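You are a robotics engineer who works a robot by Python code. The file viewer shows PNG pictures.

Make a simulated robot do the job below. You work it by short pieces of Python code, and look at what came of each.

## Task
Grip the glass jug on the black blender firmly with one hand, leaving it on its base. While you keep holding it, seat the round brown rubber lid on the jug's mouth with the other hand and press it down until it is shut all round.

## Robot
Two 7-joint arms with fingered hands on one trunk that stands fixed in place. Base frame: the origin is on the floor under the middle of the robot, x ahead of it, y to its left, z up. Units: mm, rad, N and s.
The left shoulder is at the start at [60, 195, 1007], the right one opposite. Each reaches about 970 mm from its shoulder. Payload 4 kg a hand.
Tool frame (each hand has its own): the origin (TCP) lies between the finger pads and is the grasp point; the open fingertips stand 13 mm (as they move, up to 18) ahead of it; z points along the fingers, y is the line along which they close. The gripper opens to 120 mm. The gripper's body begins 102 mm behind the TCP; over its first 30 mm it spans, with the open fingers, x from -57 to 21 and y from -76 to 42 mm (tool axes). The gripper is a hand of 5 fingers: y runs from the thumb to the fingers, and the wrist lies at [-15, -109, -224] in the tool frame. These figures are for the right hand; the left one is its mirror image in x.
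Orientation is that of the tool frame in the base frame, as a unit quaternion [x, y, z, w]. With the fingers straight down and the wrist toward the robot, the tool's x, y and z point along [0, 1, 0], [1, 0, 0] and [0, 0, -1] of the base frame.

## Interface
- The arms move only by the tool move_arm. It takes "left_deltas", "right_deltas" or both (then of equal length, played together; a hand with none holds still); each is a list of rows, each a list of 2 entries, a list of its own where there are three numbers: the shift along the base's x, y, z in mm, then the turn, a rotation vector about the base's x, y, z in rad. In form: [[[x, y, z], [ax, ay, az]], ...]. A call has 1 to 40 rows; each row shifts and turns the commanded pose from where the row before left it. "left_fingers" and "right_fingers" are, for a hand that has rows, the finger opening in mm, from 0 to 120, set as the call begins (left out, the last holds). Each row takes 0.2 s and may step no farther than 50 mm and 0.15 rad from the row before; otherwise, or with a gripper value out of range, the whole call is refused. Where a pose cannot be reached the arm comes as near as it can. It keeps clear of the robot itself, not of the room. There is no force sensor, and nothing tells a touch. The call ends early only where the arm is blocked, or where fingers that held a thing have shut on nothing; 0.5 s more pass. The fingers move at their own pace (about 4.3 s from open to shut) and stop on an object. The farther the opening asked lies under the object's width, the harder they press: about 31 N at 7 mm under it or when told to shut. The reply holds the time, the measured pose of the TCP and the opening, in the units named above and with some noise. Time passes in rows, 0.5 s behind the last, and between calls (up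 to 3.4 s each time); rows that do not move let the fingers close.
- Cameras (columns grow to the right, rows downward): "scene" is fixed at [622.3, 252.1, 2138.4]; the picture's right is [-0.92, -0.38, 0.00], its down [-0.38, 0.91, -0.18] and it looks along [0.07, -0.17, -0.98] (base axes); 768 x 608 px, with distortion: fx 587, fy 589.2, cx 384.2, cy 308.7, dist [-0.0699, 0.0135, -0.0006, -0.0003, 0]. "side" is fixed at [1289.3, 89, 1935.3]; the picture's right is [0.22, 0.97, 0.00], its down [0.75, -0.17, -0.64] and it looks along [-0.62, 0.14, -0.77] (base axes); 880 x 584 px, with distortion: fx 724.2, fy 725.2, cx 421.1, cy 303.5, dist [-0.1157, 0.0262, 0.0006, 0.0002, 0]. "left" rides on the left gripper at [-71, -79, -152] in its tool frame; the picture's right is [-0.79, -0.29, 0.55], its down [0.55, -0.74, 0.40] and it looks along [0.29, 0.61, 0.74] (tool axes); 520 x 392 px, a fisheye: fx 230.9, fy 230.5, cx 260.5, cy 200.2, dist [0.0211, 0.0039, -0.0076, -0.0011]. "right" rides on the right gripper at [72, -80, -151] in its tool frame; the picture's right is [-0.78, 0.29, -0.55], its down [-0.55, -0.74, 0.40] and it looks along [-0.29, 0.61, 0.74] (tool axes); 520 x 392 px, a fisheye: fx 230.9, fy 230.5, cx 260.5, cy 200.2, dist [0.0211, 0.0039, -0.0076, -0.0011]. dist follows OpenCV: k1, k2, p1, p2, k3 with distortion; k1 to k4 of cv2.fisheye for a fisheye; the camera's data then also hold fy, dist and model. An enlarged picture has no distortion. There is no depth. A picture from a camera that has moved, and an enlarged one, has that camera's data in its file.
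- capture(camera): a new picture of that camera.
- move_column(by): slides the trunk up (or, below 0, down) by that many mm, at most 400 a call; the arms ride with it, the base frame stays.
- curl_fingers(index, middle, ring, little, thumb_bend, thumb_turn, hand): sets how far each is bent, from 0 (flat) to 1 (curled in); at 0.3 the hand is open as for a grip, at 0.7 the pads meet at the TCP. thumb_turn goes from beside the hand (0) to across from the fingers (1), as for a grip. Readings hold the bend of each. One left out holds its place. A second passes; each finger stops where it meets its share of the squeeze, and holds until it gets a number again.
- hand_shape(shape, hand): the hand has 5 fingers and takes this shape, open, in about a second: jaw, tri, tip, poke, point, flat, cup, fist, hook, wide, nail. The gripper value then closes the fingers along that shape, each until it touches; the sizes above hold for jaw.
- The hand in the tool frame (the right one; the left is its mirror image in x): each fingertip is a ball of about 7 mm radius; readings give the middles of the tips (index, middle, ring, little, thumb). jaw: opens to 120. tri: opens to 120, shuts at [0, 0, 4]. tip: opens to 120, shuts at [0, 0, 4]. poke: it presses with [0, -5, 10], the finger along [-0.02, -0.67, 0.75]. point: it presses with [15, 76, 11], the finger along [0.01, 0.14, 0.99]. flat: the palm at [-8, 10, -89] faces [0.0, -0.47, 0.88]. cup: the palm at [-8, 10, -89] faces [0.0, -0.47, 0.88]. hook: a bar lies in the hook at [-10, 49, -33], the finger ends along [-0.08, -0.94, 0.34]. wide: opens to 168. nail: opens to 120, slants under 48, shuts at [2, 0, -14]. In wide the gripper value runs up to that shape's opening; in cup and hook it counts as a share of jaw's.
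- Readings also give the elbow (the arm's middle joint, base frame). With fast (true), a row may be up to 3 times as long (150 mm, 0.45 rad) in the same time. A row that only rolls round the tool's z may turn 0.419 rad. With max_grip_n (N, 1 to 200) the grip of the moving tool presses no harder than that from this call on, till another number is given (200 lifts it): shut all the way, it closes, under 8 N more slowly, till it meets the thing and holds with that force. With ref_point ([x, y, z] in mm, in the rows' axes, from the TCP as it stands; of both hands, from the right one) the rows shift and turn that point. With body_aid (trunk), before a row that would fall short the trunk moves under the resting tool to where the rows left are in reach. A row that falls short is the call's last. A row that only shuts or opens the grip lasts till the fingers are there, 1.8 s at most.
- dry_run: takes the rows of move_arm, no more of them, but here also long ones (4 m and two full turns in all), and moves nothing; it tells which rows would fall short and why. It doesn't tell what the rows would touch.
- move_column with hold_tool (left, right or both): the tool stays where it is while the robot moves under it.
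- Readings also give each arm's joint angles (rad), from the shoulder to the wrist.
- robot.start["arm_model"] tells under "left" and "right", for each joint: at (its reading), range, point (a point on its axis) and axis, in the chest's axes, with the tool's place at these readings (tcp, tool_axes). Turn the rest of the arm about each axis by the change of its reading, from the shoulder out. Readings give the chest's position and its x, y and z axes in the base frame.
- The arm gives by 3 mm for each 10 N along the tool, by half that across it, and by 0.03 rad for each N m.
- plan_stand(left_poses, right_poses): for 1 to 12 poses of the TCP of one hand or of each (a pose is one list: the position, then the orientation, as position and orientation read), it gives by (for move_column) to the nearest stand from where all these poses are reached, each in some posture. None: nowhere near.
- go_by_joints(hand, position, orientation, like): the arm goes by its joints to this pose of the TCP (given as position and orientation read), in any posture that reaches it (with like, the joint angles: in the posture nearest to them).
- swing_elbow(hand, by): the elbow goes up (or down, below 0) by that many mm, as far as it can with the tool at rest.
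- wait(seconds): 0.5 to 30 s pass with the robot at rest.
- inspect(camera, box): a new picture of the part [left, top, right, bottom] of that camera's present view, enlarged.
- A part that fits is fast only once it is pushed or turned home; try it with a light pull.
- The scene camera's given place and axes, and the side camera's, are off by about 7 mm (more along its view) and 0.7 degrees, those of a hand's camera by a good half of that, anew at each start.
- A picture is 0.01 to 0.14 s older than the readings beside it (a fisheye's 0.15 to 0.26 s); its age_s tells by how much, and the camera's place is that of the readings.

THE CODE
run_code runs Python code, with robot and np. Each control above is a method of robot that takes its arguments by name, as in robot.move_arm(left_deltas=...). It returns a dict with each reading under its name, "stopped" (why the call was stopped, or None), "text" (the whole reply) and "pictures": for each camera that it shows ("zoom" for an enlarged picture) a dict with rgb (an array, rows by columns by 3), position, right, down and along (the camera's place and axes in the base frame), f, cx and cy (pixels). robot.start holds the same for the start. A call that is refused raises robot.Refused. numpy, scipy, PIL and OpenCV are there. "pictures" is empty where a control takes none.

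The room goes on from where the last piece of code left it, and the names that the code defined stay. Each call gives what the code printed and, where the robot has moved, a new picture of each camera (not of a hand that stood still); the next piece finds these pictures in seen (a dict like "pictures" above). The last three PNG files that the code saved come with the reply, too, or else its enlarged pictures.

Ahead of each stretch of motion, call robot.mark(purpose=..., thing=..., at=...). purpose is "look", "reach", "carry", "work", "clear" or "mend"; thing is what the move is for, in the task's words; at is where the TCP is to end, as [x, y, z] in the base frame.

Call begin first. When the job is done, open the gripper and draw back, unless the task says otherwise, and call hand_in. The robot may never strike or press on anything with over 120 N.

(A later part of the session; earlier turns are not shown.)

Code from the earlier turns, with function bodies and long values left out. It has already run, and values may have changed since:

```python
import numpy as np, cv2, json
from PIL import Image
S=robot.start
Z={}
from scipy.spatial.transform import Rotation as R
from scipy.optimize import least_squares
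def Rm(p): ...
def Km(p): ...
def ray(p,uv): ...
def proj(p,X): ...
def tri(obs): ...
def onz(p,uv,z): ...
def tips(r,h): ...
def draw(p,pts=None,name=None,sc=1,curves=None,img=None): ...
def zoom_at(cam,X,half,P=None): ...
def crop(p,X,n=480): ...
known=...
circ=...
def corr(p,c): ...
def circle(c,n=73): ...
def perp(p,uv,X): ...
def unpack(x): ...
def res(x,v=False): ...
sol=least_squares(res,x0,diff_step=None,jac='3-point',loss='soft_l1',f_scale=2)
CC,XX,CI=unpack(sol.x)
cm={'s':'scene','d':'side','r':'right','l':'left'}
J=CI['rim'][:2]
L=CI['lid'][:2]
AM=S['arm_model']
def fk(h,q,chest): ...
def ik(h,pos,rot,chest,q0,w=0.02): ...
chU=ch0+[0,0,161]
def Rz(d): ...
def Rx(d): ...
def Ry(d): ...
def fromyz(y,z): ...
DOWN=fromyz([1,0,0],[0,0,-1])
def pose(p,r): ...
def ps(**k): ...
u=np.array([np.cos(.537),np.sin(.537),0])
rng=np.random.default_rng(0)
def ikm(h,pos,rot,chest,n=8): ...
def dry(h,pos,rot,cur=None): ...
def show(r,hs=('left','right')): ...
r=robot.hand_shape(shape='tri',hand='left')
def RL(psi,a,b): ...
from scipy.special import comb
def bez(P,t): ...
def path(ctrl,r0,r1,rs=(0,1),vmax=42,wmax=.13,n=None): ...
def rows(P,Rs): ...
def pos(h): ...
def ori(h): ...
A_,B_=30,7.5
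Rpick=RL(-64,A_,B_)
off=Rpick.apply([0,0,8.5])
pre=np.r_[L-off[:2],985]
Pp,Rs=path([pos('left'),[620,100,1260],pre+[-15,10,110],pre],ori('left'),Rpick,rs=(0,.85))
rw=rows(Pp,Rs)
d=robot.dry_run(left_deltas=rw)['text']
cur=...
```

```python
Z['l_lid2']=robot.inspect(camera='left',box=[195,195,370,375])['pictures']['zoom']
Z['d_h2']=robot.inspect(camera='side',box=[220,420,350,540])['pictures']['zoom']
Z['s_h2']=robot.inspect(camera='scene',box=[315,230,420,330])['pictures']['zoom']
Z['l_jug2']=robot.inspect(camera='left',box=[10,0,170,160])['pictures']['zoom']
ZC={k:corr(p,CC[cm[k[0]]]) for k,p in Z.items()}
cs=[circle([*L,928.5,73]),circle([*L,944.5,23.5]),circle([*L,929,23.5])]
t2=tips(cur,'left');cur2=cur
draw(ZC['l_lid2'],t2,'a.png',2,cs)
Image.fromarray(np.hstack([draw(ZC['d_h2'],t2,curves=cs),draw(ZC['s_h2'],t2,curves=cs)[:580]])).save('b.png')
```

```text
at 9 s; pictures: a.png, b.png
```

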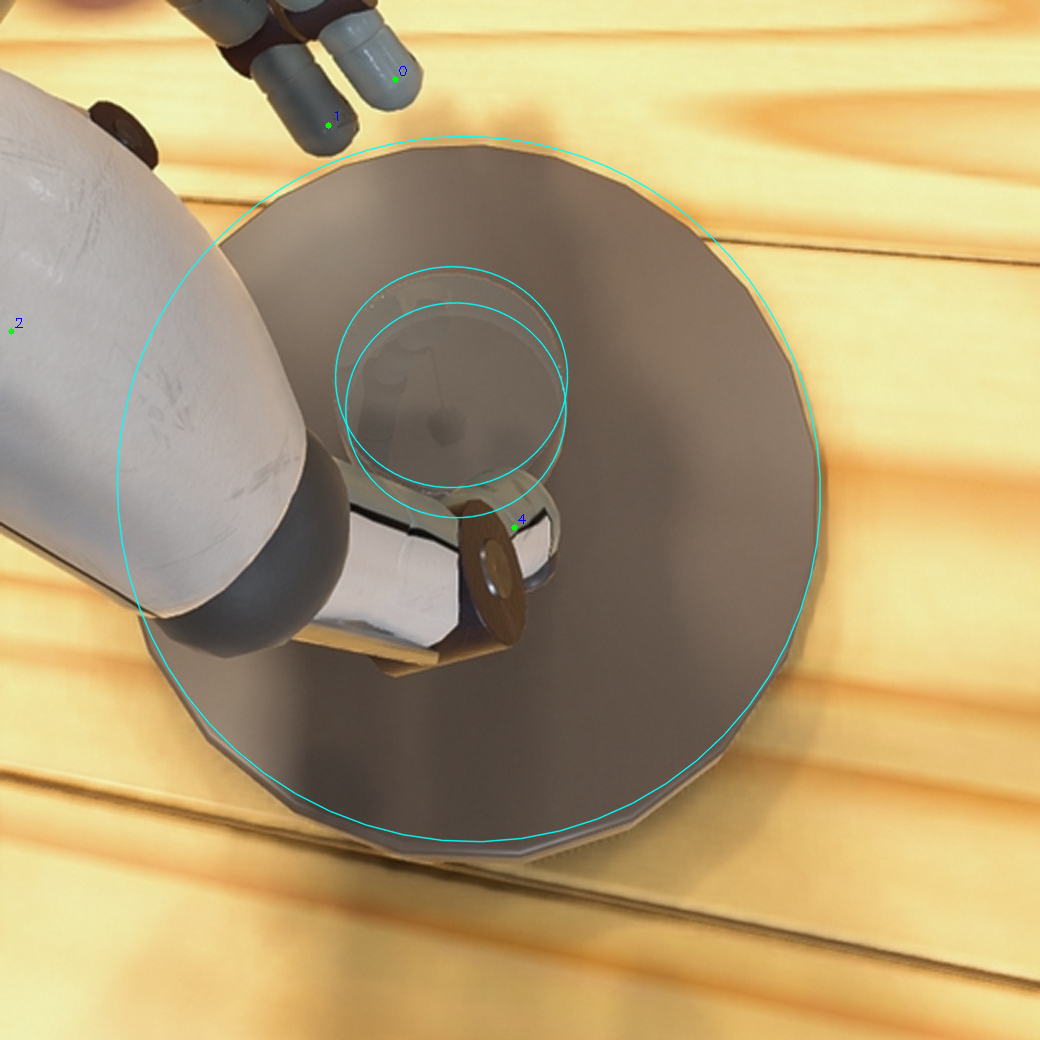

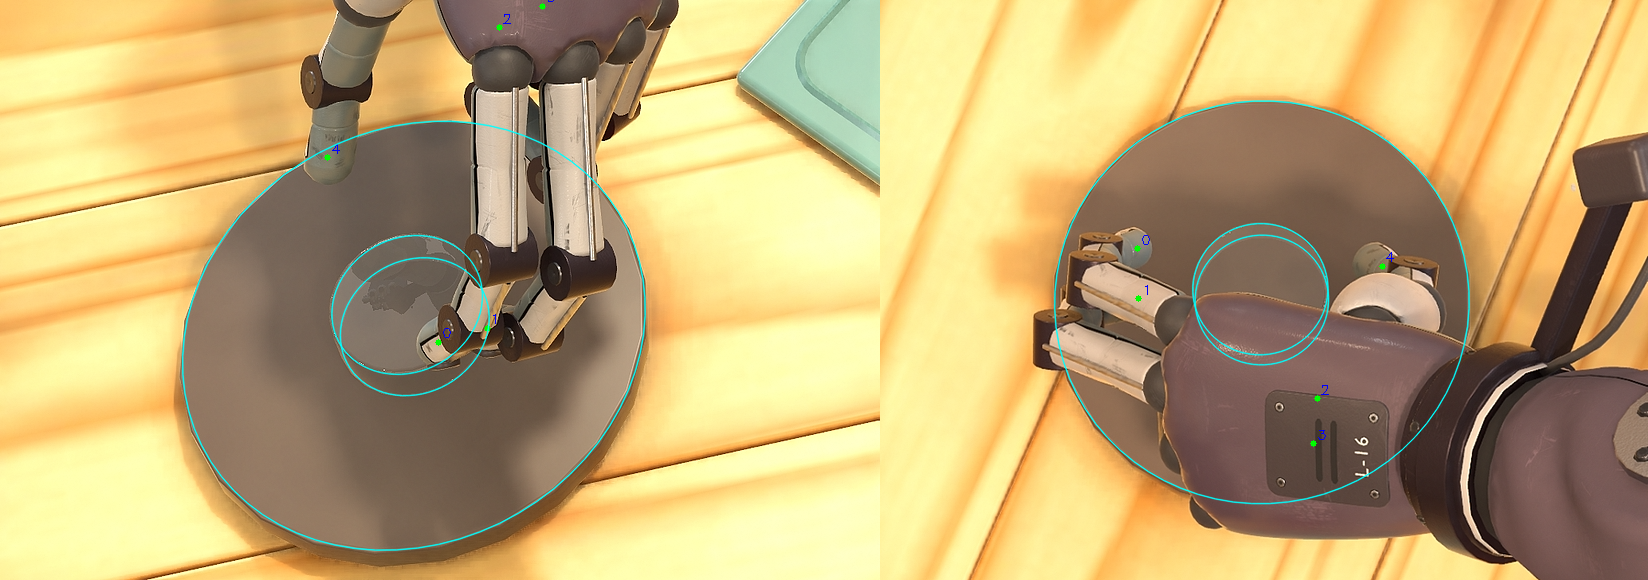

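```python
h2=lambda L_:[((a+.5)/2-.5,(b+.5)/2-.5) for a,b in L_]
circ['lid'][1].append(('left',Z['l_lid2'],h2([(272,198),(338,166),(410,148),(484,145),(557,157),(628,185),(692,230),(748,289),(790,366),(815,456),(816,555),(787,655),(723,748),(629,816),(519,853),(404,849),(296,807),(209,737),(149,649),(218,246)])))
known+=[('left',Z['l_lid2'],h2([(390,78)])[0],t2[0]),('left',Z['l_lid2'],h2([(325,124)])[0],t2[1]),('side',Z['d_h2'],(328,160),t2[4]),('side',Z['d_h2'],(441,343),t2[0]),('scene',Z['s_h2'],(1131-880,247),t2[0]),('scene',Z['s_h2'],(1375-880,264),t2[4])]
sol=least_squares(res,sol.x,jac='3-point',loss='soft_l1',f_scale=2)
res(sol.x,True);CC,XX,CI=unpack(sol.x);print(CC,XX,CI)
ZC={k:corr(p,CC[cm[k[0]]]) for k,p in Z.items()}
L=CI['lid'][:2];J=CI['rim'][:2]
draw(ZC['l_jug2'],[np.r_[J+r_*np.array([np.cos(-.62),np.sin(-.62)]),z] for r_,z in((70,1237),(106,1226),(100,1180),(62,1135))],'a.png',2,[circle([*J,1170,66]),circle([*J,1092,53])]);
```

```text
groove scene 0.2
groove side 0.2
groove right 0.2
groove left 0.1
t2 scene 1.2
t2 right 0.9
t2 left 1.0
t2 side 0.9
corner scene 0.3
corner side 0.4
corner right 0.8
corner left 0.7
es scene 0.2
es right 0.2
es left 0.2
pw scene 0.2
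pw right 0.3
pw left 0.2
knob scene 0.0
knob side 0.3
knob right 0.6
knob left 0.3
hub scene 0.3
hub right 0.4
hub left 0.3
tip side [ 0.2  0.5 -0.5]
tip side [-0.3 -0.4  0.7]
tip side [-0.3  0.3  0.4]
tip side [ 0.4 -1.4 -0.2]
tip side [ 0.1 -0.5 -0.4]
tip side [-0.2  0.6  0.6]
tip side [-0.1  0.5  0.4]
tip side [ 0.3  0.3 -0.4]
tip scene [-0.2 -0.1  0.1]
tip right [0.2 0.4 0. ]
tip right [-0.2 -0.3 -0. ]
tip right [0.6 0.8 0. ]
tip right [ 0.4 -0.6  0.3]
tip left [ 0.2 -1.  -0.3]
tip left [-0.   0.7  0.4]
tip left [-0.1  0.1 -0.1]
tip left [1.3 0.7 0.4]
tip left [-0.1 -0.5 -0.2]
tip left [-0.  -0.3 -0.1]
tip side [ 0.   0.1 -0. ]
tip side [ 0.3 -0.4 -0.1]
tip scene [-0.3 -0.2  0. ]
tip scene [-0.5 -0.2  0. ]
rim scene [-0.4  0.5  0.2 -0.2 -1.1 -1.4 -0.2  0.9  0.1  0.2  0.3  0.5 -0.4 -0.6 -0.5 -0.6 -0.5 -0.4]
rim side [ 0.1  0.1  0.1 -0.4  0.1  0.2  0.5  0.1  0.1 -0.   0.3  0.3  0.3]
rim right [-1.6  0.1  0.1  0.2  1.7  0.  -0.4 -0.1 -0. ]
rim left [-0.6  0.5 -0.6 -0.3  1.6 -0.4 -0.9  0.2  1.7  1. ]
lid scene [-0.1 -0.1 -0.4 -0.3 -0.3  0.1  0.5  0.6  0.6  0.7  0.9  0.5  0.  -0.2 -0.5 -0.6 -0.8 -0.4 -0.1  0.2  0.5  0.5  0.7  0.1]
lid side [-0.3  0.4  0.4  0.5  0.4  0.3  0.2  0.2  0.2  0.3  0.4  0.5  0.2  0.5  0.6  0.5  0.5  0.4  0.3  0.2  0.1  0.6  0.8  0.3]
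lid right [-0.4 -0.1  0.4  0.2  0.2  0.1 -1.  -0.9 -0.9 -0.5  0.4  0.8  0.2 -0.8 -1.2 -0.1  0.8  1.7  1.7]
lid left [-0.4  0.1  0.5  0.4 -0.1 -0.2 -0.9 -1.1 -1.1 -1.2 -0.5  0.4  0.3  0.1  0.4 -0.1 -1.6 -1.8 -1.8 -1.5 -0.5]
lid left [ 0.7  0.2 -0.2 -0.4 -0.2 -0.1 -0.4 -0.1 -0.4 -0.2  0.   0.1  0.  -0.2  0.1  0.1 -0.1 -0.   0.2 -0.3]
{'scene': array([  6.3391,  -4.6799, -11.5143,   0.0072,  -0.001 ,   0.0028]), 'side': array([-4.6098, -1.8965,  7.702 ,  0.0016, -0.0012,  0.0019]), 'right': array([ 7.2044, -5.5233,  6.6687, -0.0044,  0.0002, -0.0028]), 'left': array([-2.1488, -3.4089,  9.085 , -0.0052,  0.0085, -0.0029])} {'groove': array([633.1899, 192.174 , 923.905 ]), 't2': array([773.8406, 158.3398, 923.2106]), 'corner': array([ 566.0473, -376.7995,  915.0078]), 'es': array([216.8732,  63.5203, 270.0733]), 'pw': array([217.5529, -55.7401, 271.8253]), 'knob': array([768.8204, -18.2607, 943.3316]), 'hub': array([ 883.9033,  295.6519, 1078.6669])} {'rim': array([ 884.1158,  295.17  , 1254.7707,   70.0197]), 'lid': array([768.7804, -18.1304, 927.0604,  73.2057])}
at 9 s; pictures: a.png
```

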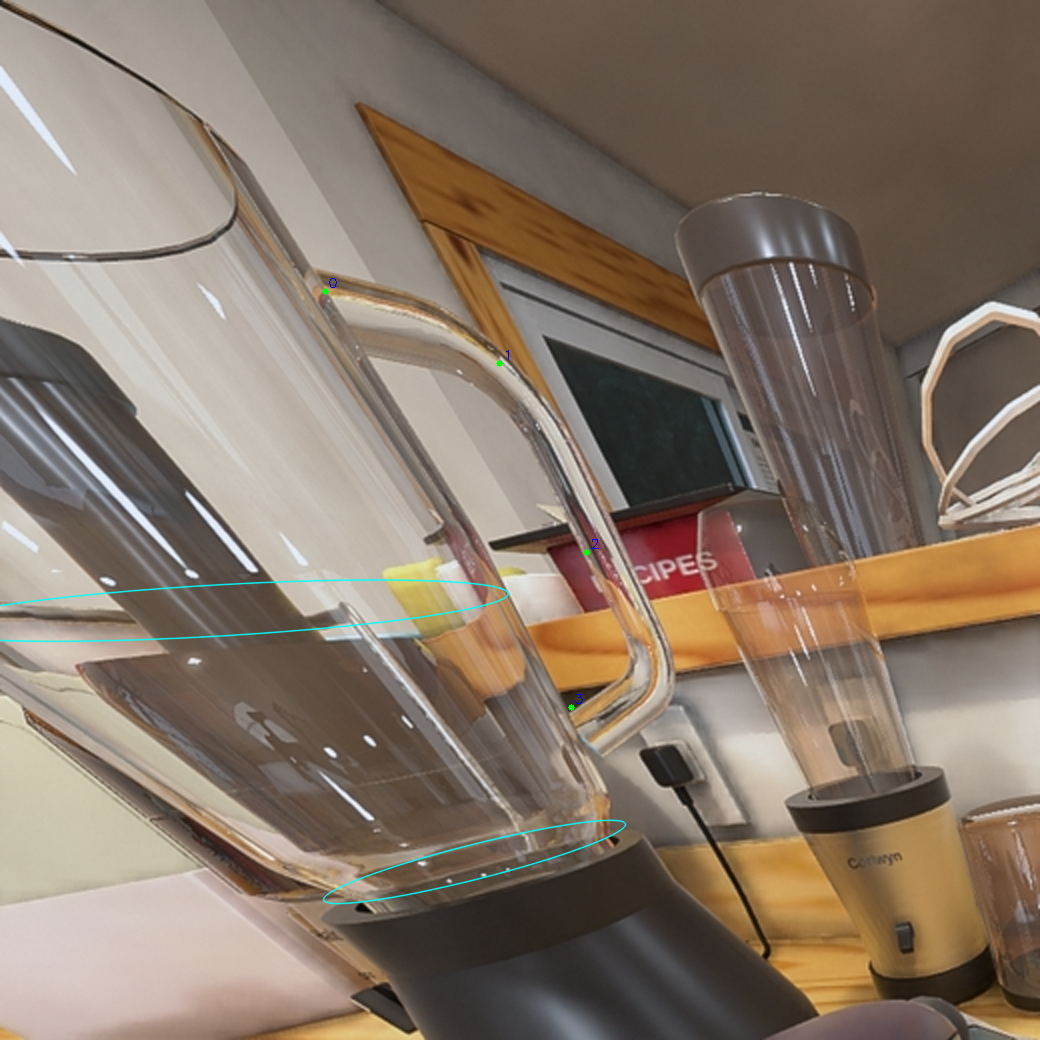

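```python
A_,B_=33,5.7
Rg=RL(-64,A_,B_)
tl_=Rg.apply([[-8.1,30,5.8],[9.2,30,5.8],[0,-31,4.6]]);print(tl_)
g=np.r_[L-Rg.apply([0.3,-0.5,5.2])[:2],935.2-tl_[:,2].min()];print(g)
w=RL(0,A_,B_).apply([15,-109,-224]);psiP=7-np.degrees(np.arctan2(-w[1],-w[0]));Rp=RL(psiP,A_,B_);print(psiP)
hov=np.r_[J-Rp.apply([0.3,-0.5,5.2])[:2],1302]
rw=rows(*path([pre,g],Rpick,Rg,n=5))
rw2=rows(*path([g,g+[0,0,260],[780,120,1340],hov+[-40,-70,12],hov],Rg,Rp,rs=(.15,1)))
d=robot.dry_run(left_deltas=rw+rw2+[[[0,0,-20],[0,0,0]]]*2)['text'];print(len(rw2),d)
if d.startswith('every'):
    robot.mark(purpose='reach',thing='round brown rubber lid',at=g.tolist())
    cur=robot.move_arm(left_deltas=rw,left_fingers=60);show(cur,('left',));print(tips(cur,'left'))
    def zz(cam,box):return corr(robot.inspect(camera=cam,box=box)['pictures']['zoom'],CC[cam])
    cs=[circle([*L,927,73]),circle([*L,943.3,23.5])]
    Image.fromarray(np.hstack([draw(zz('left',[195,180,370,355]),tips(cur,'left'),curves=cs),draw(zz('side',[220,420,350,540]),tips(cur,'left'),curves=cs)[50:570]])).save('b.png')
```

```text
[[ 31.2336   4.1609   2.5291]
 [ 25.7144  17.6117  -6.8465]
 [-26.2822 -15.6061  -6.9177]]
[767.6925 -15.7899 942.1177]
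-36.18411415190286
17 every row is in reach
left fingertips at the last pose, as now bent (base frame): [[914.0, 322.0, 1267.0], [903.0, 331.0, 1258.0], [828.0, 316.0, 1303.0], [816.0, 326.0, 1302.0], [859.0, 260.0, 1254.0]]
stopped: None clock 10.2 trunk [-589.0, 1.0] [1.7, -0.8, 1168.3]
left {'position': [767.1, -17.5, 943.5], 'orientation': [0.518, 0.806, -0.108, 0.266], 'grip_width': 59.1, 'shape': 'tri', 'bend': [0.5, 0.5, 0.95, 0.96, 0.51, 1.0], 'fingertips': [[-9.0, 37.7, 4.7], [8.0, 37.2, 5.4], [24.5, -10.0, -66.1], [36.7, -10.7, -72.9], [-1.2, -37.9, 3.5]], 'joint angles': [0.232, 1.079, 0.506, 1.695, -2.508, 0.698, 2.663], 'elbow': [381.6, 296.8, 1277.3]}
[[805.1212 -10.0111 948.2631]
 [799.4212   2.6676 938.4396]
 [729.3479  26.8526 984.4522]
 [722.6397  39.0837 983.4669]
 [734.7834 -36.6909 937.3807]]
at 10 s; pictures: scene, left, side, b.png
```

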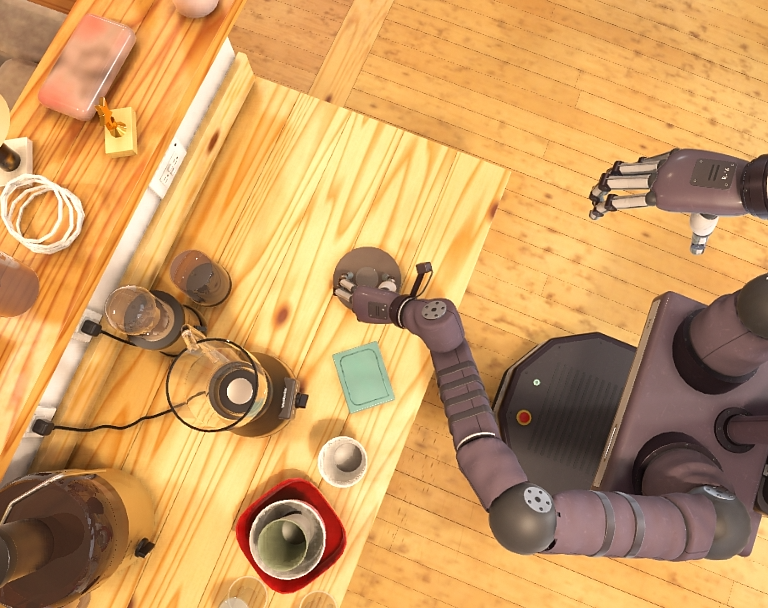

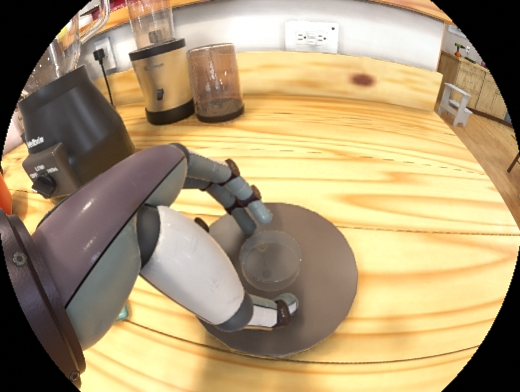

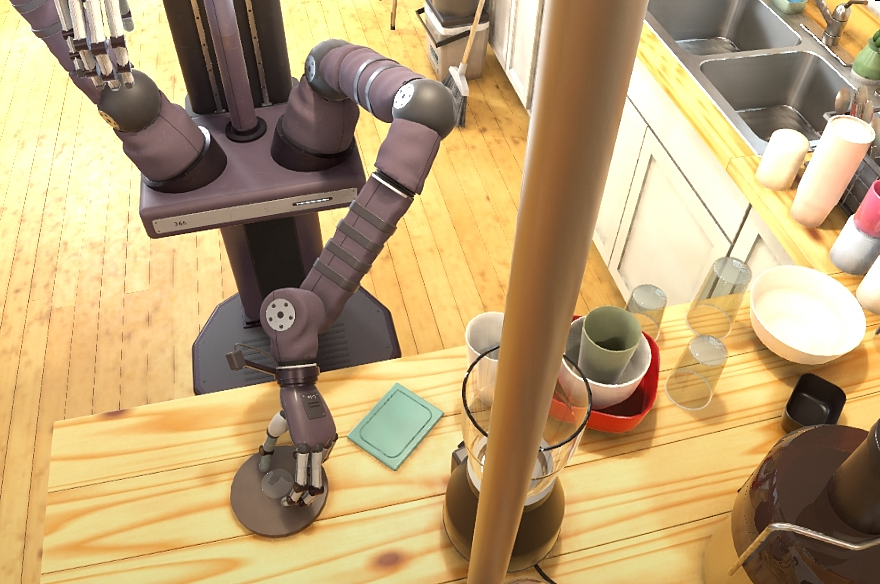

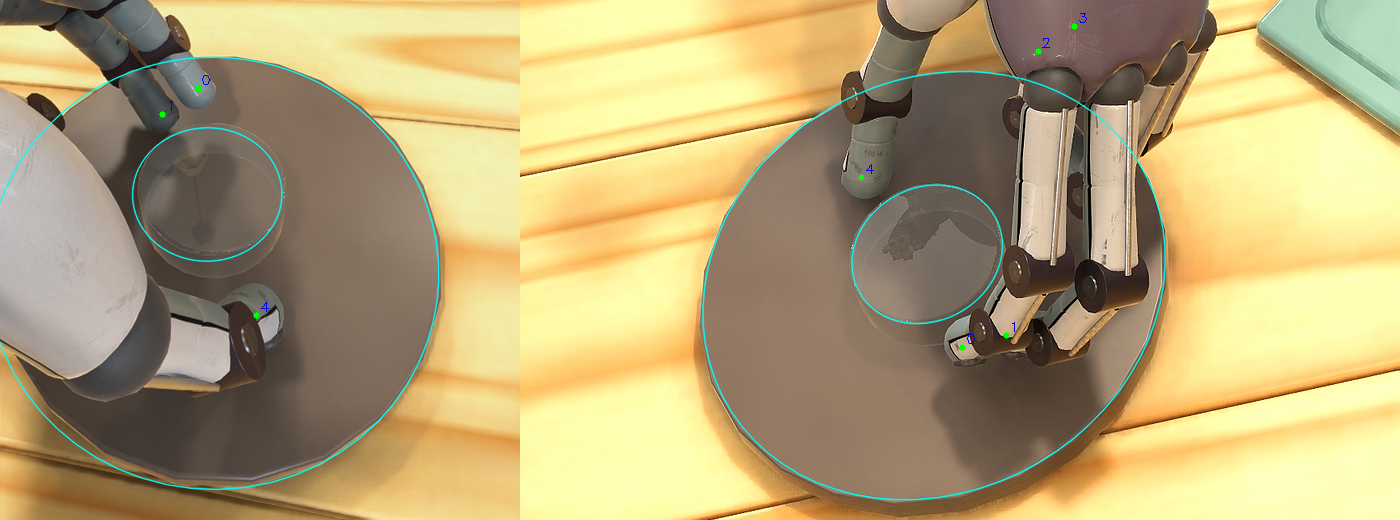

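```python
r=robot.capture(camera='left');print({k:v for k,v in r.items() if k!='pictures'})
cmdL=g+[0,0.5,-2]
robot.mark(purpose='reach',thing='round brown rubber lid',at=cmdL.tolist())
cur=robot.move_arm(left_deltas=[[[0,0.5,-2],[0,0,0]]]+[[[0,0,0],[0,0,0]]]*4,left_fingers=0,max_grip_n=20);show(cur,('left',));print(tips(cur,'left'))
Image.fromarray(np.hstack([draw(zz('left',[195,180,370,355]),tips(cur,'left'),curves=cs),draw(zz('side',[220,420,350,540]),tips(cur,'left'),curves=cs)[50:570]])).save('b.png')
```

```text
{'stopped': None, 'text': 'taken', 'taken': ''}
stopped: None clock 11.8 trunk [-589.0, 1.0] [1.9, -0.8, 1168.3]
left {'position': [767.9, -17.1, 941.6], 'orientation': [0.518, 0.806, -0.107, 0.267], 'grip_width': 38.9, 'shape': 'tri', 'bend': [0.57, 0.58, 0.99, 1.0, 0.57, 1.0], 'fingertips': [[-8.6, 26.6, 5.1], [9.0, 25.1, 3.7], [23.7, -8.5, -71.9], [36.4, -10.4, -79.5], [-2.8, -28.7, 3.5]], 'joint angles': [0.236, 1.084, 0.506, 1.691, -2.515, 0.698, 2.667], 'elbow': [381.9, 296.9, 1274.9]}
[[796.0061 -14.3474 944.7628]
 [788.5677  -0.6993 936.2557]
 [729.7486  29.8432 987.9073]
 [721.548   42.2885 987.1837]
 [744.3302 -33.4995 937.2068]]
at 12 s; pictures: scene, left, side, b.png
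```

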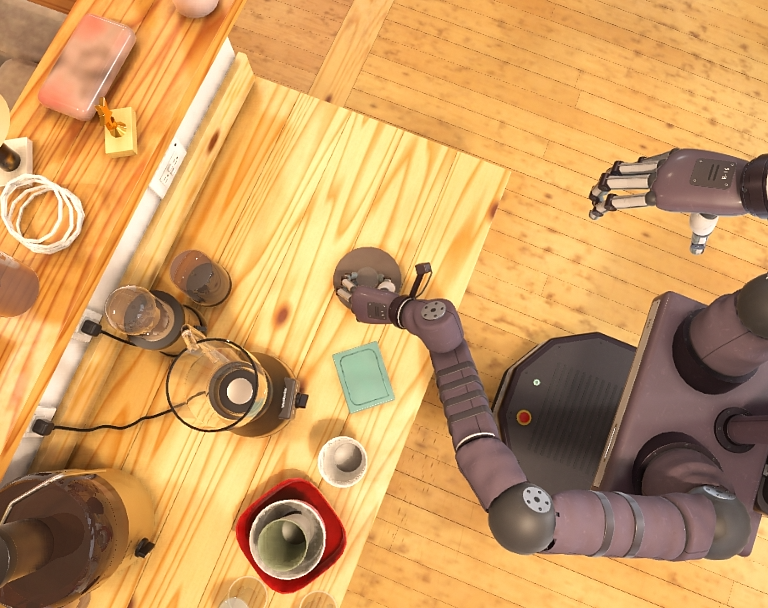

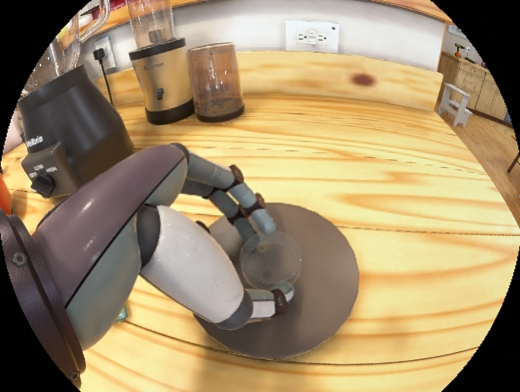

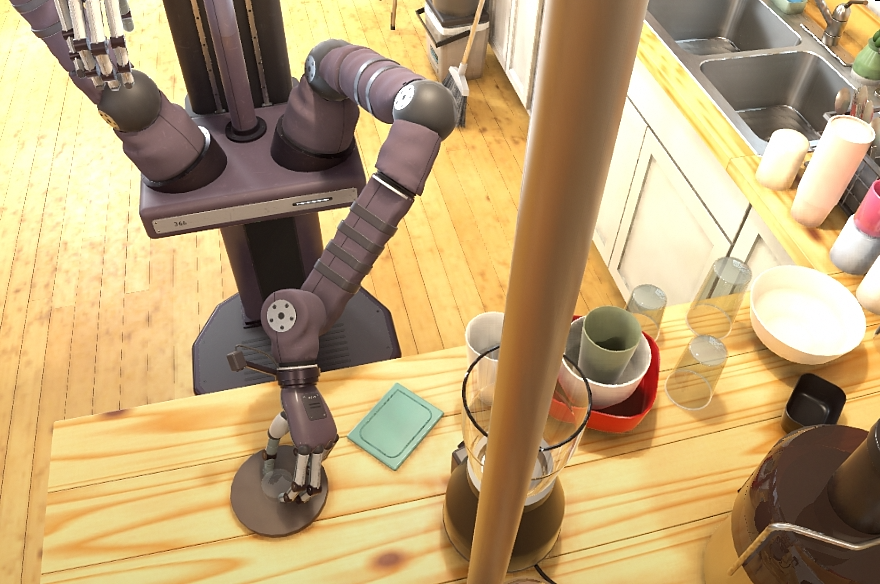

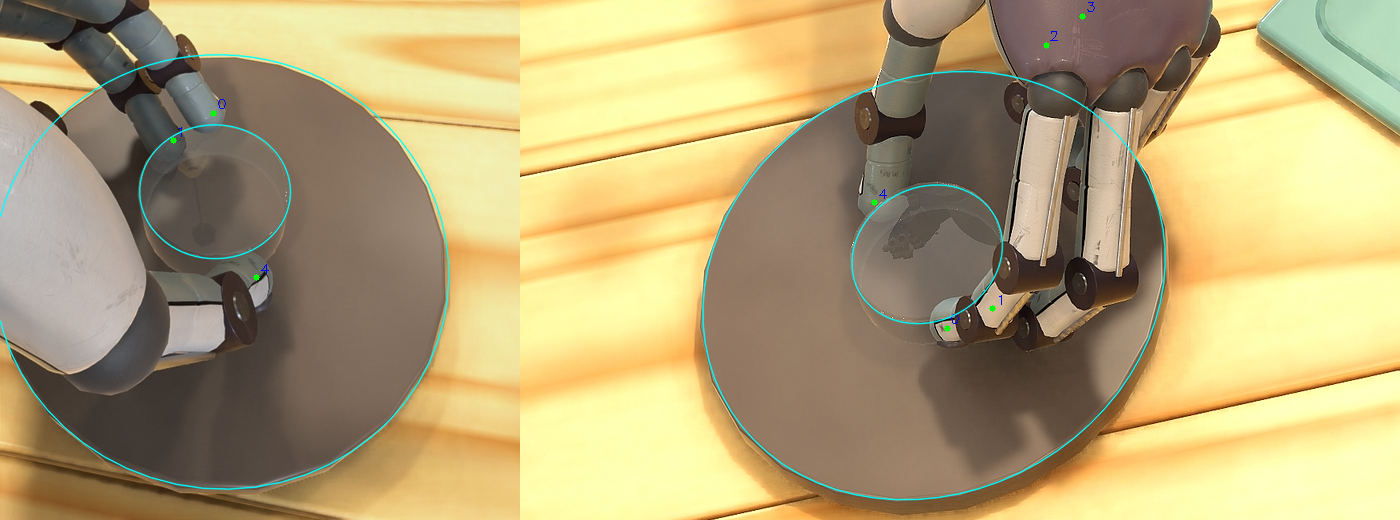

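```python
grasp=cur
robot.mark(purpose='carry',thing='round brown rubber lid',at=(cmdL+[0,0,45]).tolist())
cur=robot.move_arm(left_deltas=[[[0,0,z],[0,0,0]] for z in(5,11,16,13)]);cmdL=cmdL+[0,0,45];show(cur,('left',));print(tips(cur,'left'))
def held(c,r):
    T_=R.from_quat(r['left_orientation'])*R.from_quat(grasp['left_orientation']).inv()
    return T_.apply(c-np.array(grasp['left_position']))+r['left_position']
hs=[held(c,cur) for c in cs]
Image.fromarray(np.hstack([draw(zz('left',[195,180,370,355]),tips(cur,'left'),curves=hs),draw(zz('side',[215,400,345,520]),tips(cur,'left'),curves=hs)[30:550]])).save('b.png')
```

```text
stopped: None clock 13.1 trunk [-589.0, 1.0] [1.9, -0.8, 1168.3]
left {'position': [767.4, -15.8, 986.4], 'orientation': [0.518, 0.806, -0.108, 0.266], 'grip_width': 37.2, 'shape': 'tri', 'bend': [0.6, 0.57, 1.0, 1.0, 0.58, 1.0], 'fingertips': [[-9.8, 22.2, 4.2], [9.3, 25.8, 4.7], [23.9, -6.3, -77.9], [37.2, -7.3, -83.7], [-0.7, -28.8, 3.8]], 'joint angles': [0.211, 0.995, 0.525, 1.724, -2.402, 0.686, 2.604], 'elbow': [367.9, 297.7, 1308.2]}
[[ 791.6924  -15.5318  990.4407]
 [ 788.9104    0.674   980.0652]
 [ 729.404    35.0193 1037.9074]
 [ 722.3906   47.5238 1035.462 ]
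 [ 743.1358  -30.731   980.683 ]]
at 13 s; pictures: scene, left, side, b.png
```

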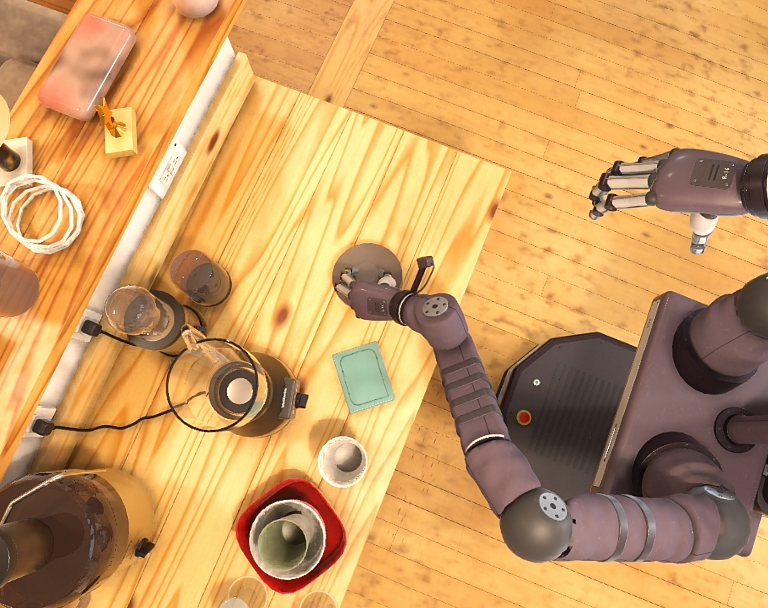

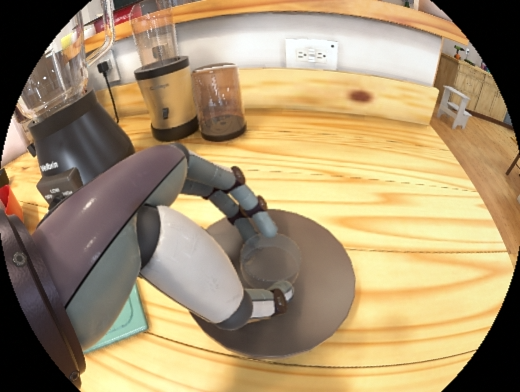

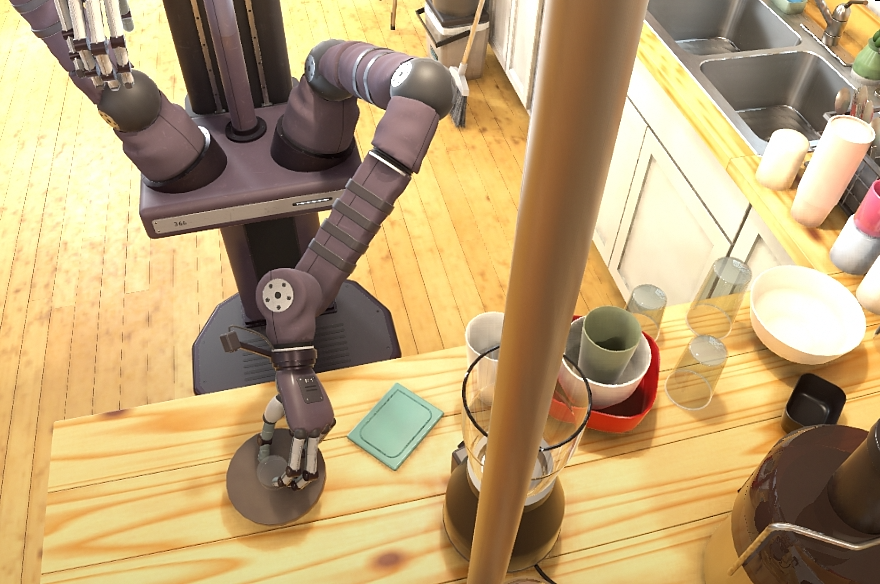

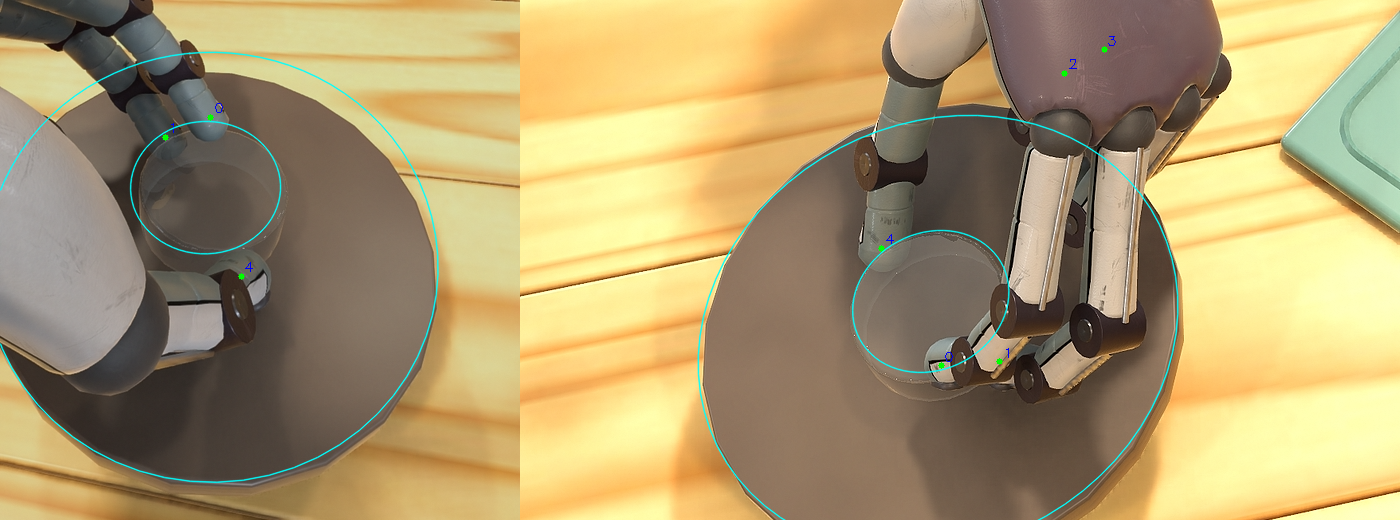

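```python
V=[zz('left',[180,180,370,370]),zz('side',[210,415,345,535]),zz('scene',[315,228,420,328])]
def lidpts(x,r=72.9,z=0,n=144):
    c=circle([0,0,z,r],n+1);return R.from_rotvec([x[3],x[4],0]).apply(c)+x[:3]
def sil(p,x,th=10.0):
    u=proj(p,np.vstack([lidpts(x,z=-.3),lidpts(x,z=-th)]))
    from scipy.spatial import ConvexHull
    return ConvexHull(u)
def sd(H,u):return (u@H.equations[:,:2].T+H.equations[:,2]).max(1)
def edgepts(p,x,w=30):
    H=sil(p,x);vs=H.points[H.vertices];c=vs.mean(0);im=cv2.GaussianBlur(p['rgb'].astype(np.float32),(0,0),.8);out=[]
    for v in vs[::2]:
        n=(v-c)/np.linalg.norm(v-c);s=np.arange(-w,w,.5);q=v+s[:,None]*n
        if q.min()<1 or q[:,0].max()>im.shape[1]-2 or q[:,1].max()>im.shape[0]-2:continue
        col=cv2.remap(im,q[:,0].astype(np.float32)[None],q[:,1].astype(np.float32)[None],cv2.INTER_LINEAR)[0]
        gr=np.gradient(col[:,0]);i=gr.argmax()
        if i<8 or i>len(s)-9:continue
        a,b=col[i-7],col[i+7]
        if b[0]-a[0]>35 and b[0]-b[2]>60 and 1.12<a[0]/a[1]<1.6 and 1.05<a[1]/a[2]<1.7 and a[0]<185:out.append(q[i])
    return np.array(out)
def fitlid(V,x,ws=(30,10)):
    for w in ws:
        E_=[edgepts(p,x,w) for p in V]
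        f=lambda x:np.concatenate([sd(sil(p,x),e)*np.linalg.norm(x[:3]-p['position'])/p['f'] for p,e in zip(V,E_) if len(e)])
        s=least_squares(f,x,loss='cauchy',f_scale=.7,x_scale=[1,1,1,.02,.02],diff_step=None,jac='3-point');x=s.x
    return x,E_,np.median(np.abs(s.fun))
x0=np.array([*L,971,-.03,.1])
for vv in (V,V[:1],V[1:]):
    x,E_,e=fitlid(vv,x0);print(x[:3],np.degrees(x[3:]),e,[len(a) for a in E_])
x,E_,e=fitlid(V,x0)
ims=[]
for p,e in zip(V,E_):
    im=draw(p,curves=[lidpts(x),lidpts(x,23.5,16)])
    for q in e:cv2.circle(im,(int(q[0]),int(q[1])),2,(255,0,0),-1)
    ims.append(np.pad(im,((0,608-im.shape[0]),(0,0),(0,0))))
Image.fromarray(np.hstack(ims)).save('a.png')
Image.fromarray(cv2.resize(zz('left',[215,200,320,315])['rgb'],None,fx=2,fy=2,interpolation=cv2.INTER_CUBIC)).save('b.png')
```

```text
[767.0591 -17.0945 968.473 ] [3.4743 6.2143] 0.359063086316486 [42, 38, 51]
[767.8447 -18.6071 968.5488] [4.6086 7.0202] 0.1754264688911596 [43]
[767.2847 -17.1362 968.9577] [5.0782 6.9965] 0.29152058566321415 [38, 51]
at 13 s; pictures: b.png
```

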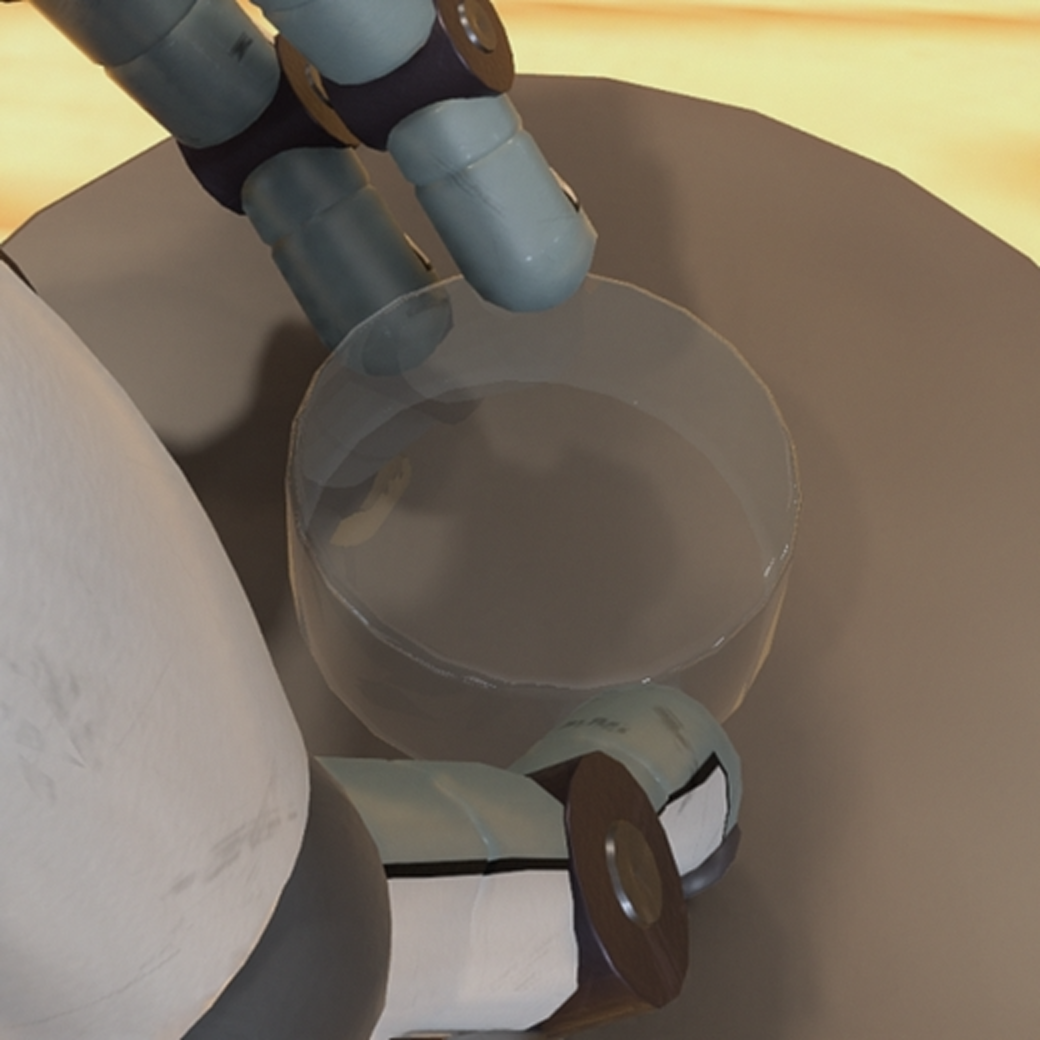

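```python
def intool(x,p):
    M=Rm(p);return (x[:3]-p['position'])@M.T, R.from_rotvec([x[3],x[4],0]).apply([0,0,1])@M.T
xa,_,_=fitlid(V[:1],x);print(intool(xa,V[0]))
cur=robot.wait(seconds=1.5);show(cur,('left',))
V=[zz('left',[180,180,370,370])]
xb,_,e=fitlid(V,x);print(intool(xb,V[0]),xb[:3],np.degrees(xb[3:]),e)
Image.fromarray(cv2.resize(zz('left',[215,200,320,315])['rgb'],None,fx=2,fy=2,interpolation=cv2.INTER_CUBIC)).save('b.png')
```

```text
(array([  7.9519,  55.0156, 184.8266]), array([ 0.0422, -0.7725, -0.6338]))
stopped: None clock 14.6 trunk [-589.0, 1.0] [2.1, -0.8, 1168.3]
left {'position': [767.6, -15.7, 986.2], 'orientation': [0.518, 0.806, -0.108, 0.266], 'grip_width': 37.4, 'shape': 'tri', 'bend': [0.6, 0.57, 1.0, 1.0, 0.58, 1.0], 'fingertips': [[-9.3, 21.9, 3.1], [9.3, 25.8, 4.7], [23.9, -6.3, -77.9], [37.2, -7.3, -83.7], [-0.7, -28.8, 3.8]], 'joint angles': [0.211, 0.995, 0.524, 1.724, -2.402, 0.686, 2.604], 'elbow': [367.9, 297.7, 1308.2]}
(array([  8.0476,  54.8739, 184.7925]), array([ 0.0465, -0.7751, -0.6302])) [768.0593 -18.5449 968.3835] [4.6344 7.2166] 0.19213091624869919
at 15 s; pictures: scene, side, b.png
```

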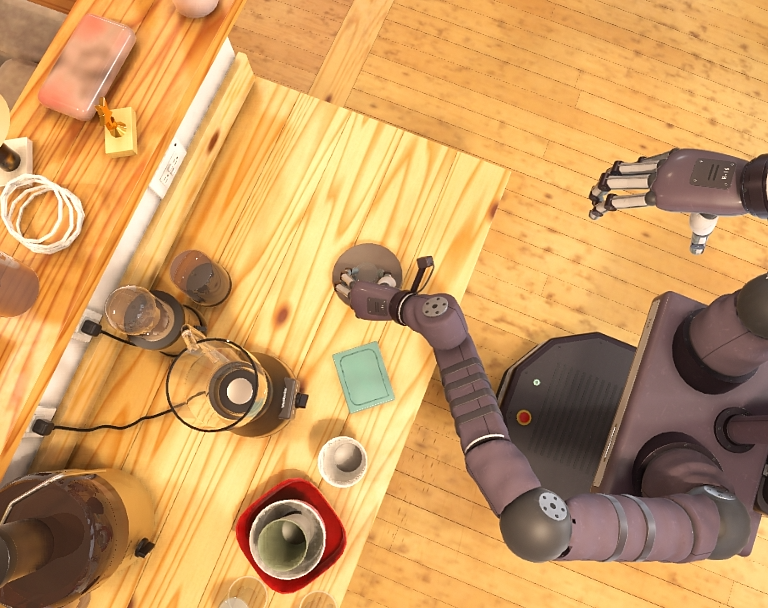

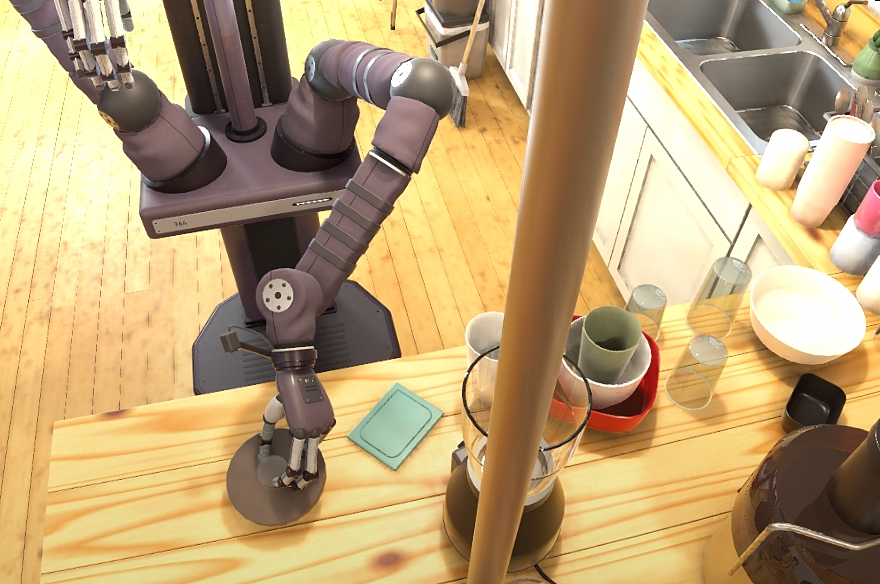

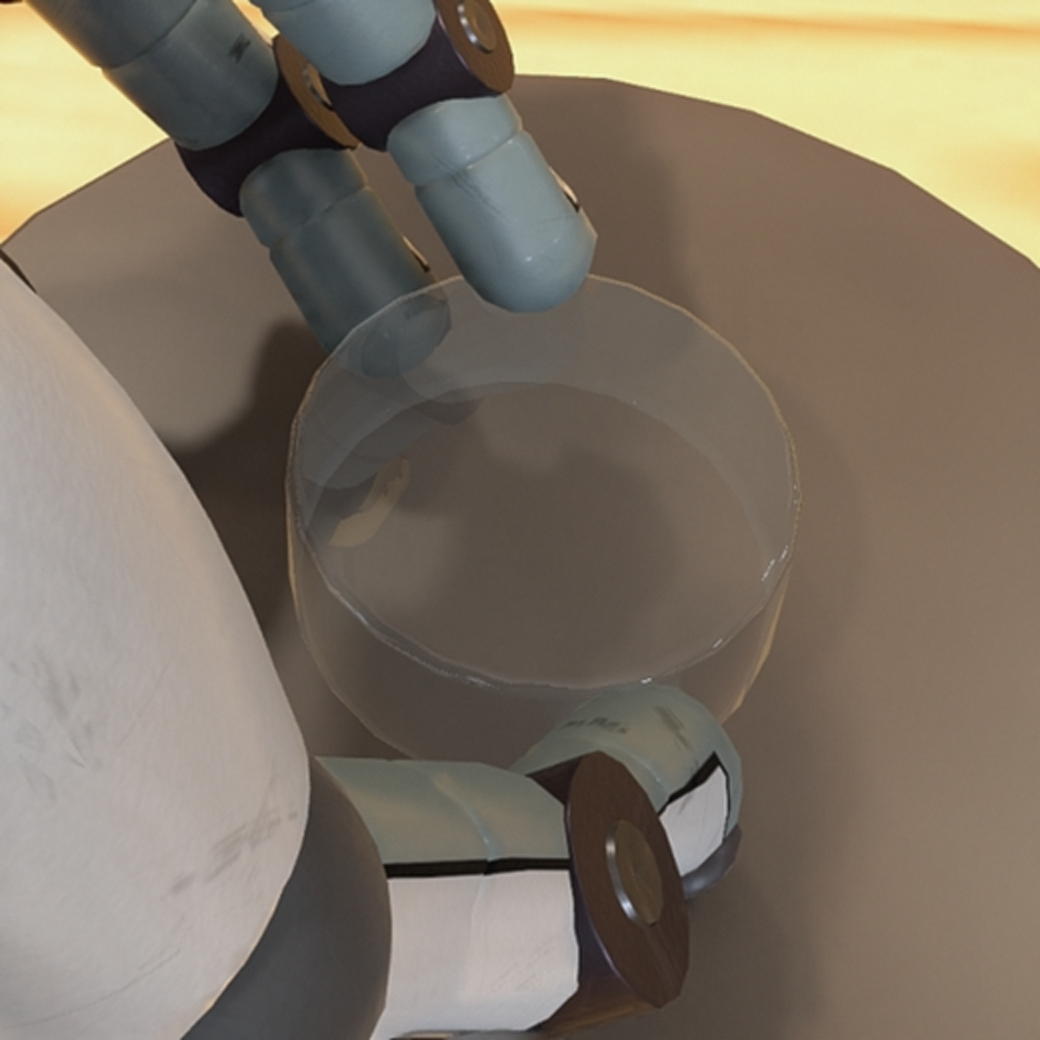

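```python
Tl=R.from_rotvec(np.radians([4.5,7.0,0]))
lid_t=Rg.inv().apply(np.array([767.4,-17.5,968.5])-pos('left'));print('lid top centre in tool',lid_t)
Rlev=Tl.inv()*Rg
w=Rlev.apply(np.array([15,-109,-224])-lid_t);dpsi=7-np.degrees(np.arctan2(-w[1],-w[0]));Rp=Rz(dpsi)*Rlev
hov=np.r_[J,1305]-Rp.apply(lid_t);W=hov+Rp.apply([15,-109,-224])
print(dpsi,hov,W,np.linalg.norm(W-[61,195,1168]),'cam',hov+Rp.apply([-71,-79,-152]))
Pp,Rs=path([pos('left'),pos('left')+[0,0,220],[775,100,1345],hov+[-40,-80,12],hov],Rg,Rp,rs=(0,1),vmax=36)
for p_,r_ in zip(Pp,Rs):
    c=p_+r_.apply(lid_t);print(c.round(),round(np.linalg.norm(c[:2]-J)-145),round(c[2]-11-1257),end=' | ')
rw=rows(Pp,Rs);d=robot.dry_run(left_deltas=rw+[[[0,0,-25],[0,0,0]]]*2)['text'];print(len(rw),d)
if d.startswith('every'):
    robot.mark(purpose='carry',thing='round brown rubber lid',at=hov.tolist())
    cur=robot.move_arm(left_deltas=rw);cmdL=hov.copy();show(cur,('left',))
```

```text
lid top centre in tool [ 8.2567 -2.722  15.5238]
29.705325361637488 [ 880.8479  296.9675 1322.3971] [ 676.1182  269.6311 1462.4702] 686.0414533317797 cam [ 786.0259  232.6519 1468.1994]
[767. -18. 968.] 189 -300 | [767. -17. 977.] 189 -291 | [768. -17. 997.] 188 -271 | [ 768.  -14. 1028.] 186 -240 | [ 769.   -9. 1063.] 180 -205 | [ 770.   -1. 1097.] 173 -171 | [ 772.    9. 1130.] 162 -138 | [ 774.   22. 1162.] 149 -106 | [ 778.   39. 1193.] 132 -75 | [ 783.   59. 1222.] 112 -46 | [ 790.   82. 1247.] 88 -21 | [ 799.  108. 1269.] 61 1 | [ 809.  136. 1287.] 31 19 | [ 822.  166. 1299.] -2 31 | [ 836.  198. 1307.] -36 39 | [ 851.  229. 1310.] -71 42 | [ 865.  258. 1309.] -103 41 | [ 875.  278. 1307.] -126 39 | [ 882.  291. 1306.] -140 38 | [ 884.  295. 1305.] -145 37 | 19 every row is in reach
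left fingertips at the last pose, as now bent (base frame): [[900.0, 308.0, 1278.0], [893.0, 321.0, 1266.0], [816.0, 322.0, 1313.0], [804.0, 330.0, 1309.0], [868.0, 271.0, 1264.0]]
stopped: stopped in row 5 (left hand): the held thing left the tool; the commanded pose is now the measured one clock 16.2 trunk [-590.0, 0.0] [1.9, -0.8, 1168.2]
left {'position': [770.0, -1.7, 1109.2], 'orientation': [0.496, 0.817, -0.1, 0.276], 'grip_width': 8.2, 'shape': 'tri', 'bend': [0.66, 0.67, 0.95, 0.96, 0.67, 1.0], 'fingertips': [[-8.0, 12.0, 5.3], [8.2, 10.9, 5.0], [24.2, -10.6, -65.8], [37.7, -10.3, -72.9], [0.4, -12.5, 4.2]], 'joint angles': [0.145, 0.768, 0.572, 1.742, -2.047, 0.686, 2.403], 'elbow': [328.4, 291.0, 1379.9]}
at 16 s; pictures: scene, left, side
```

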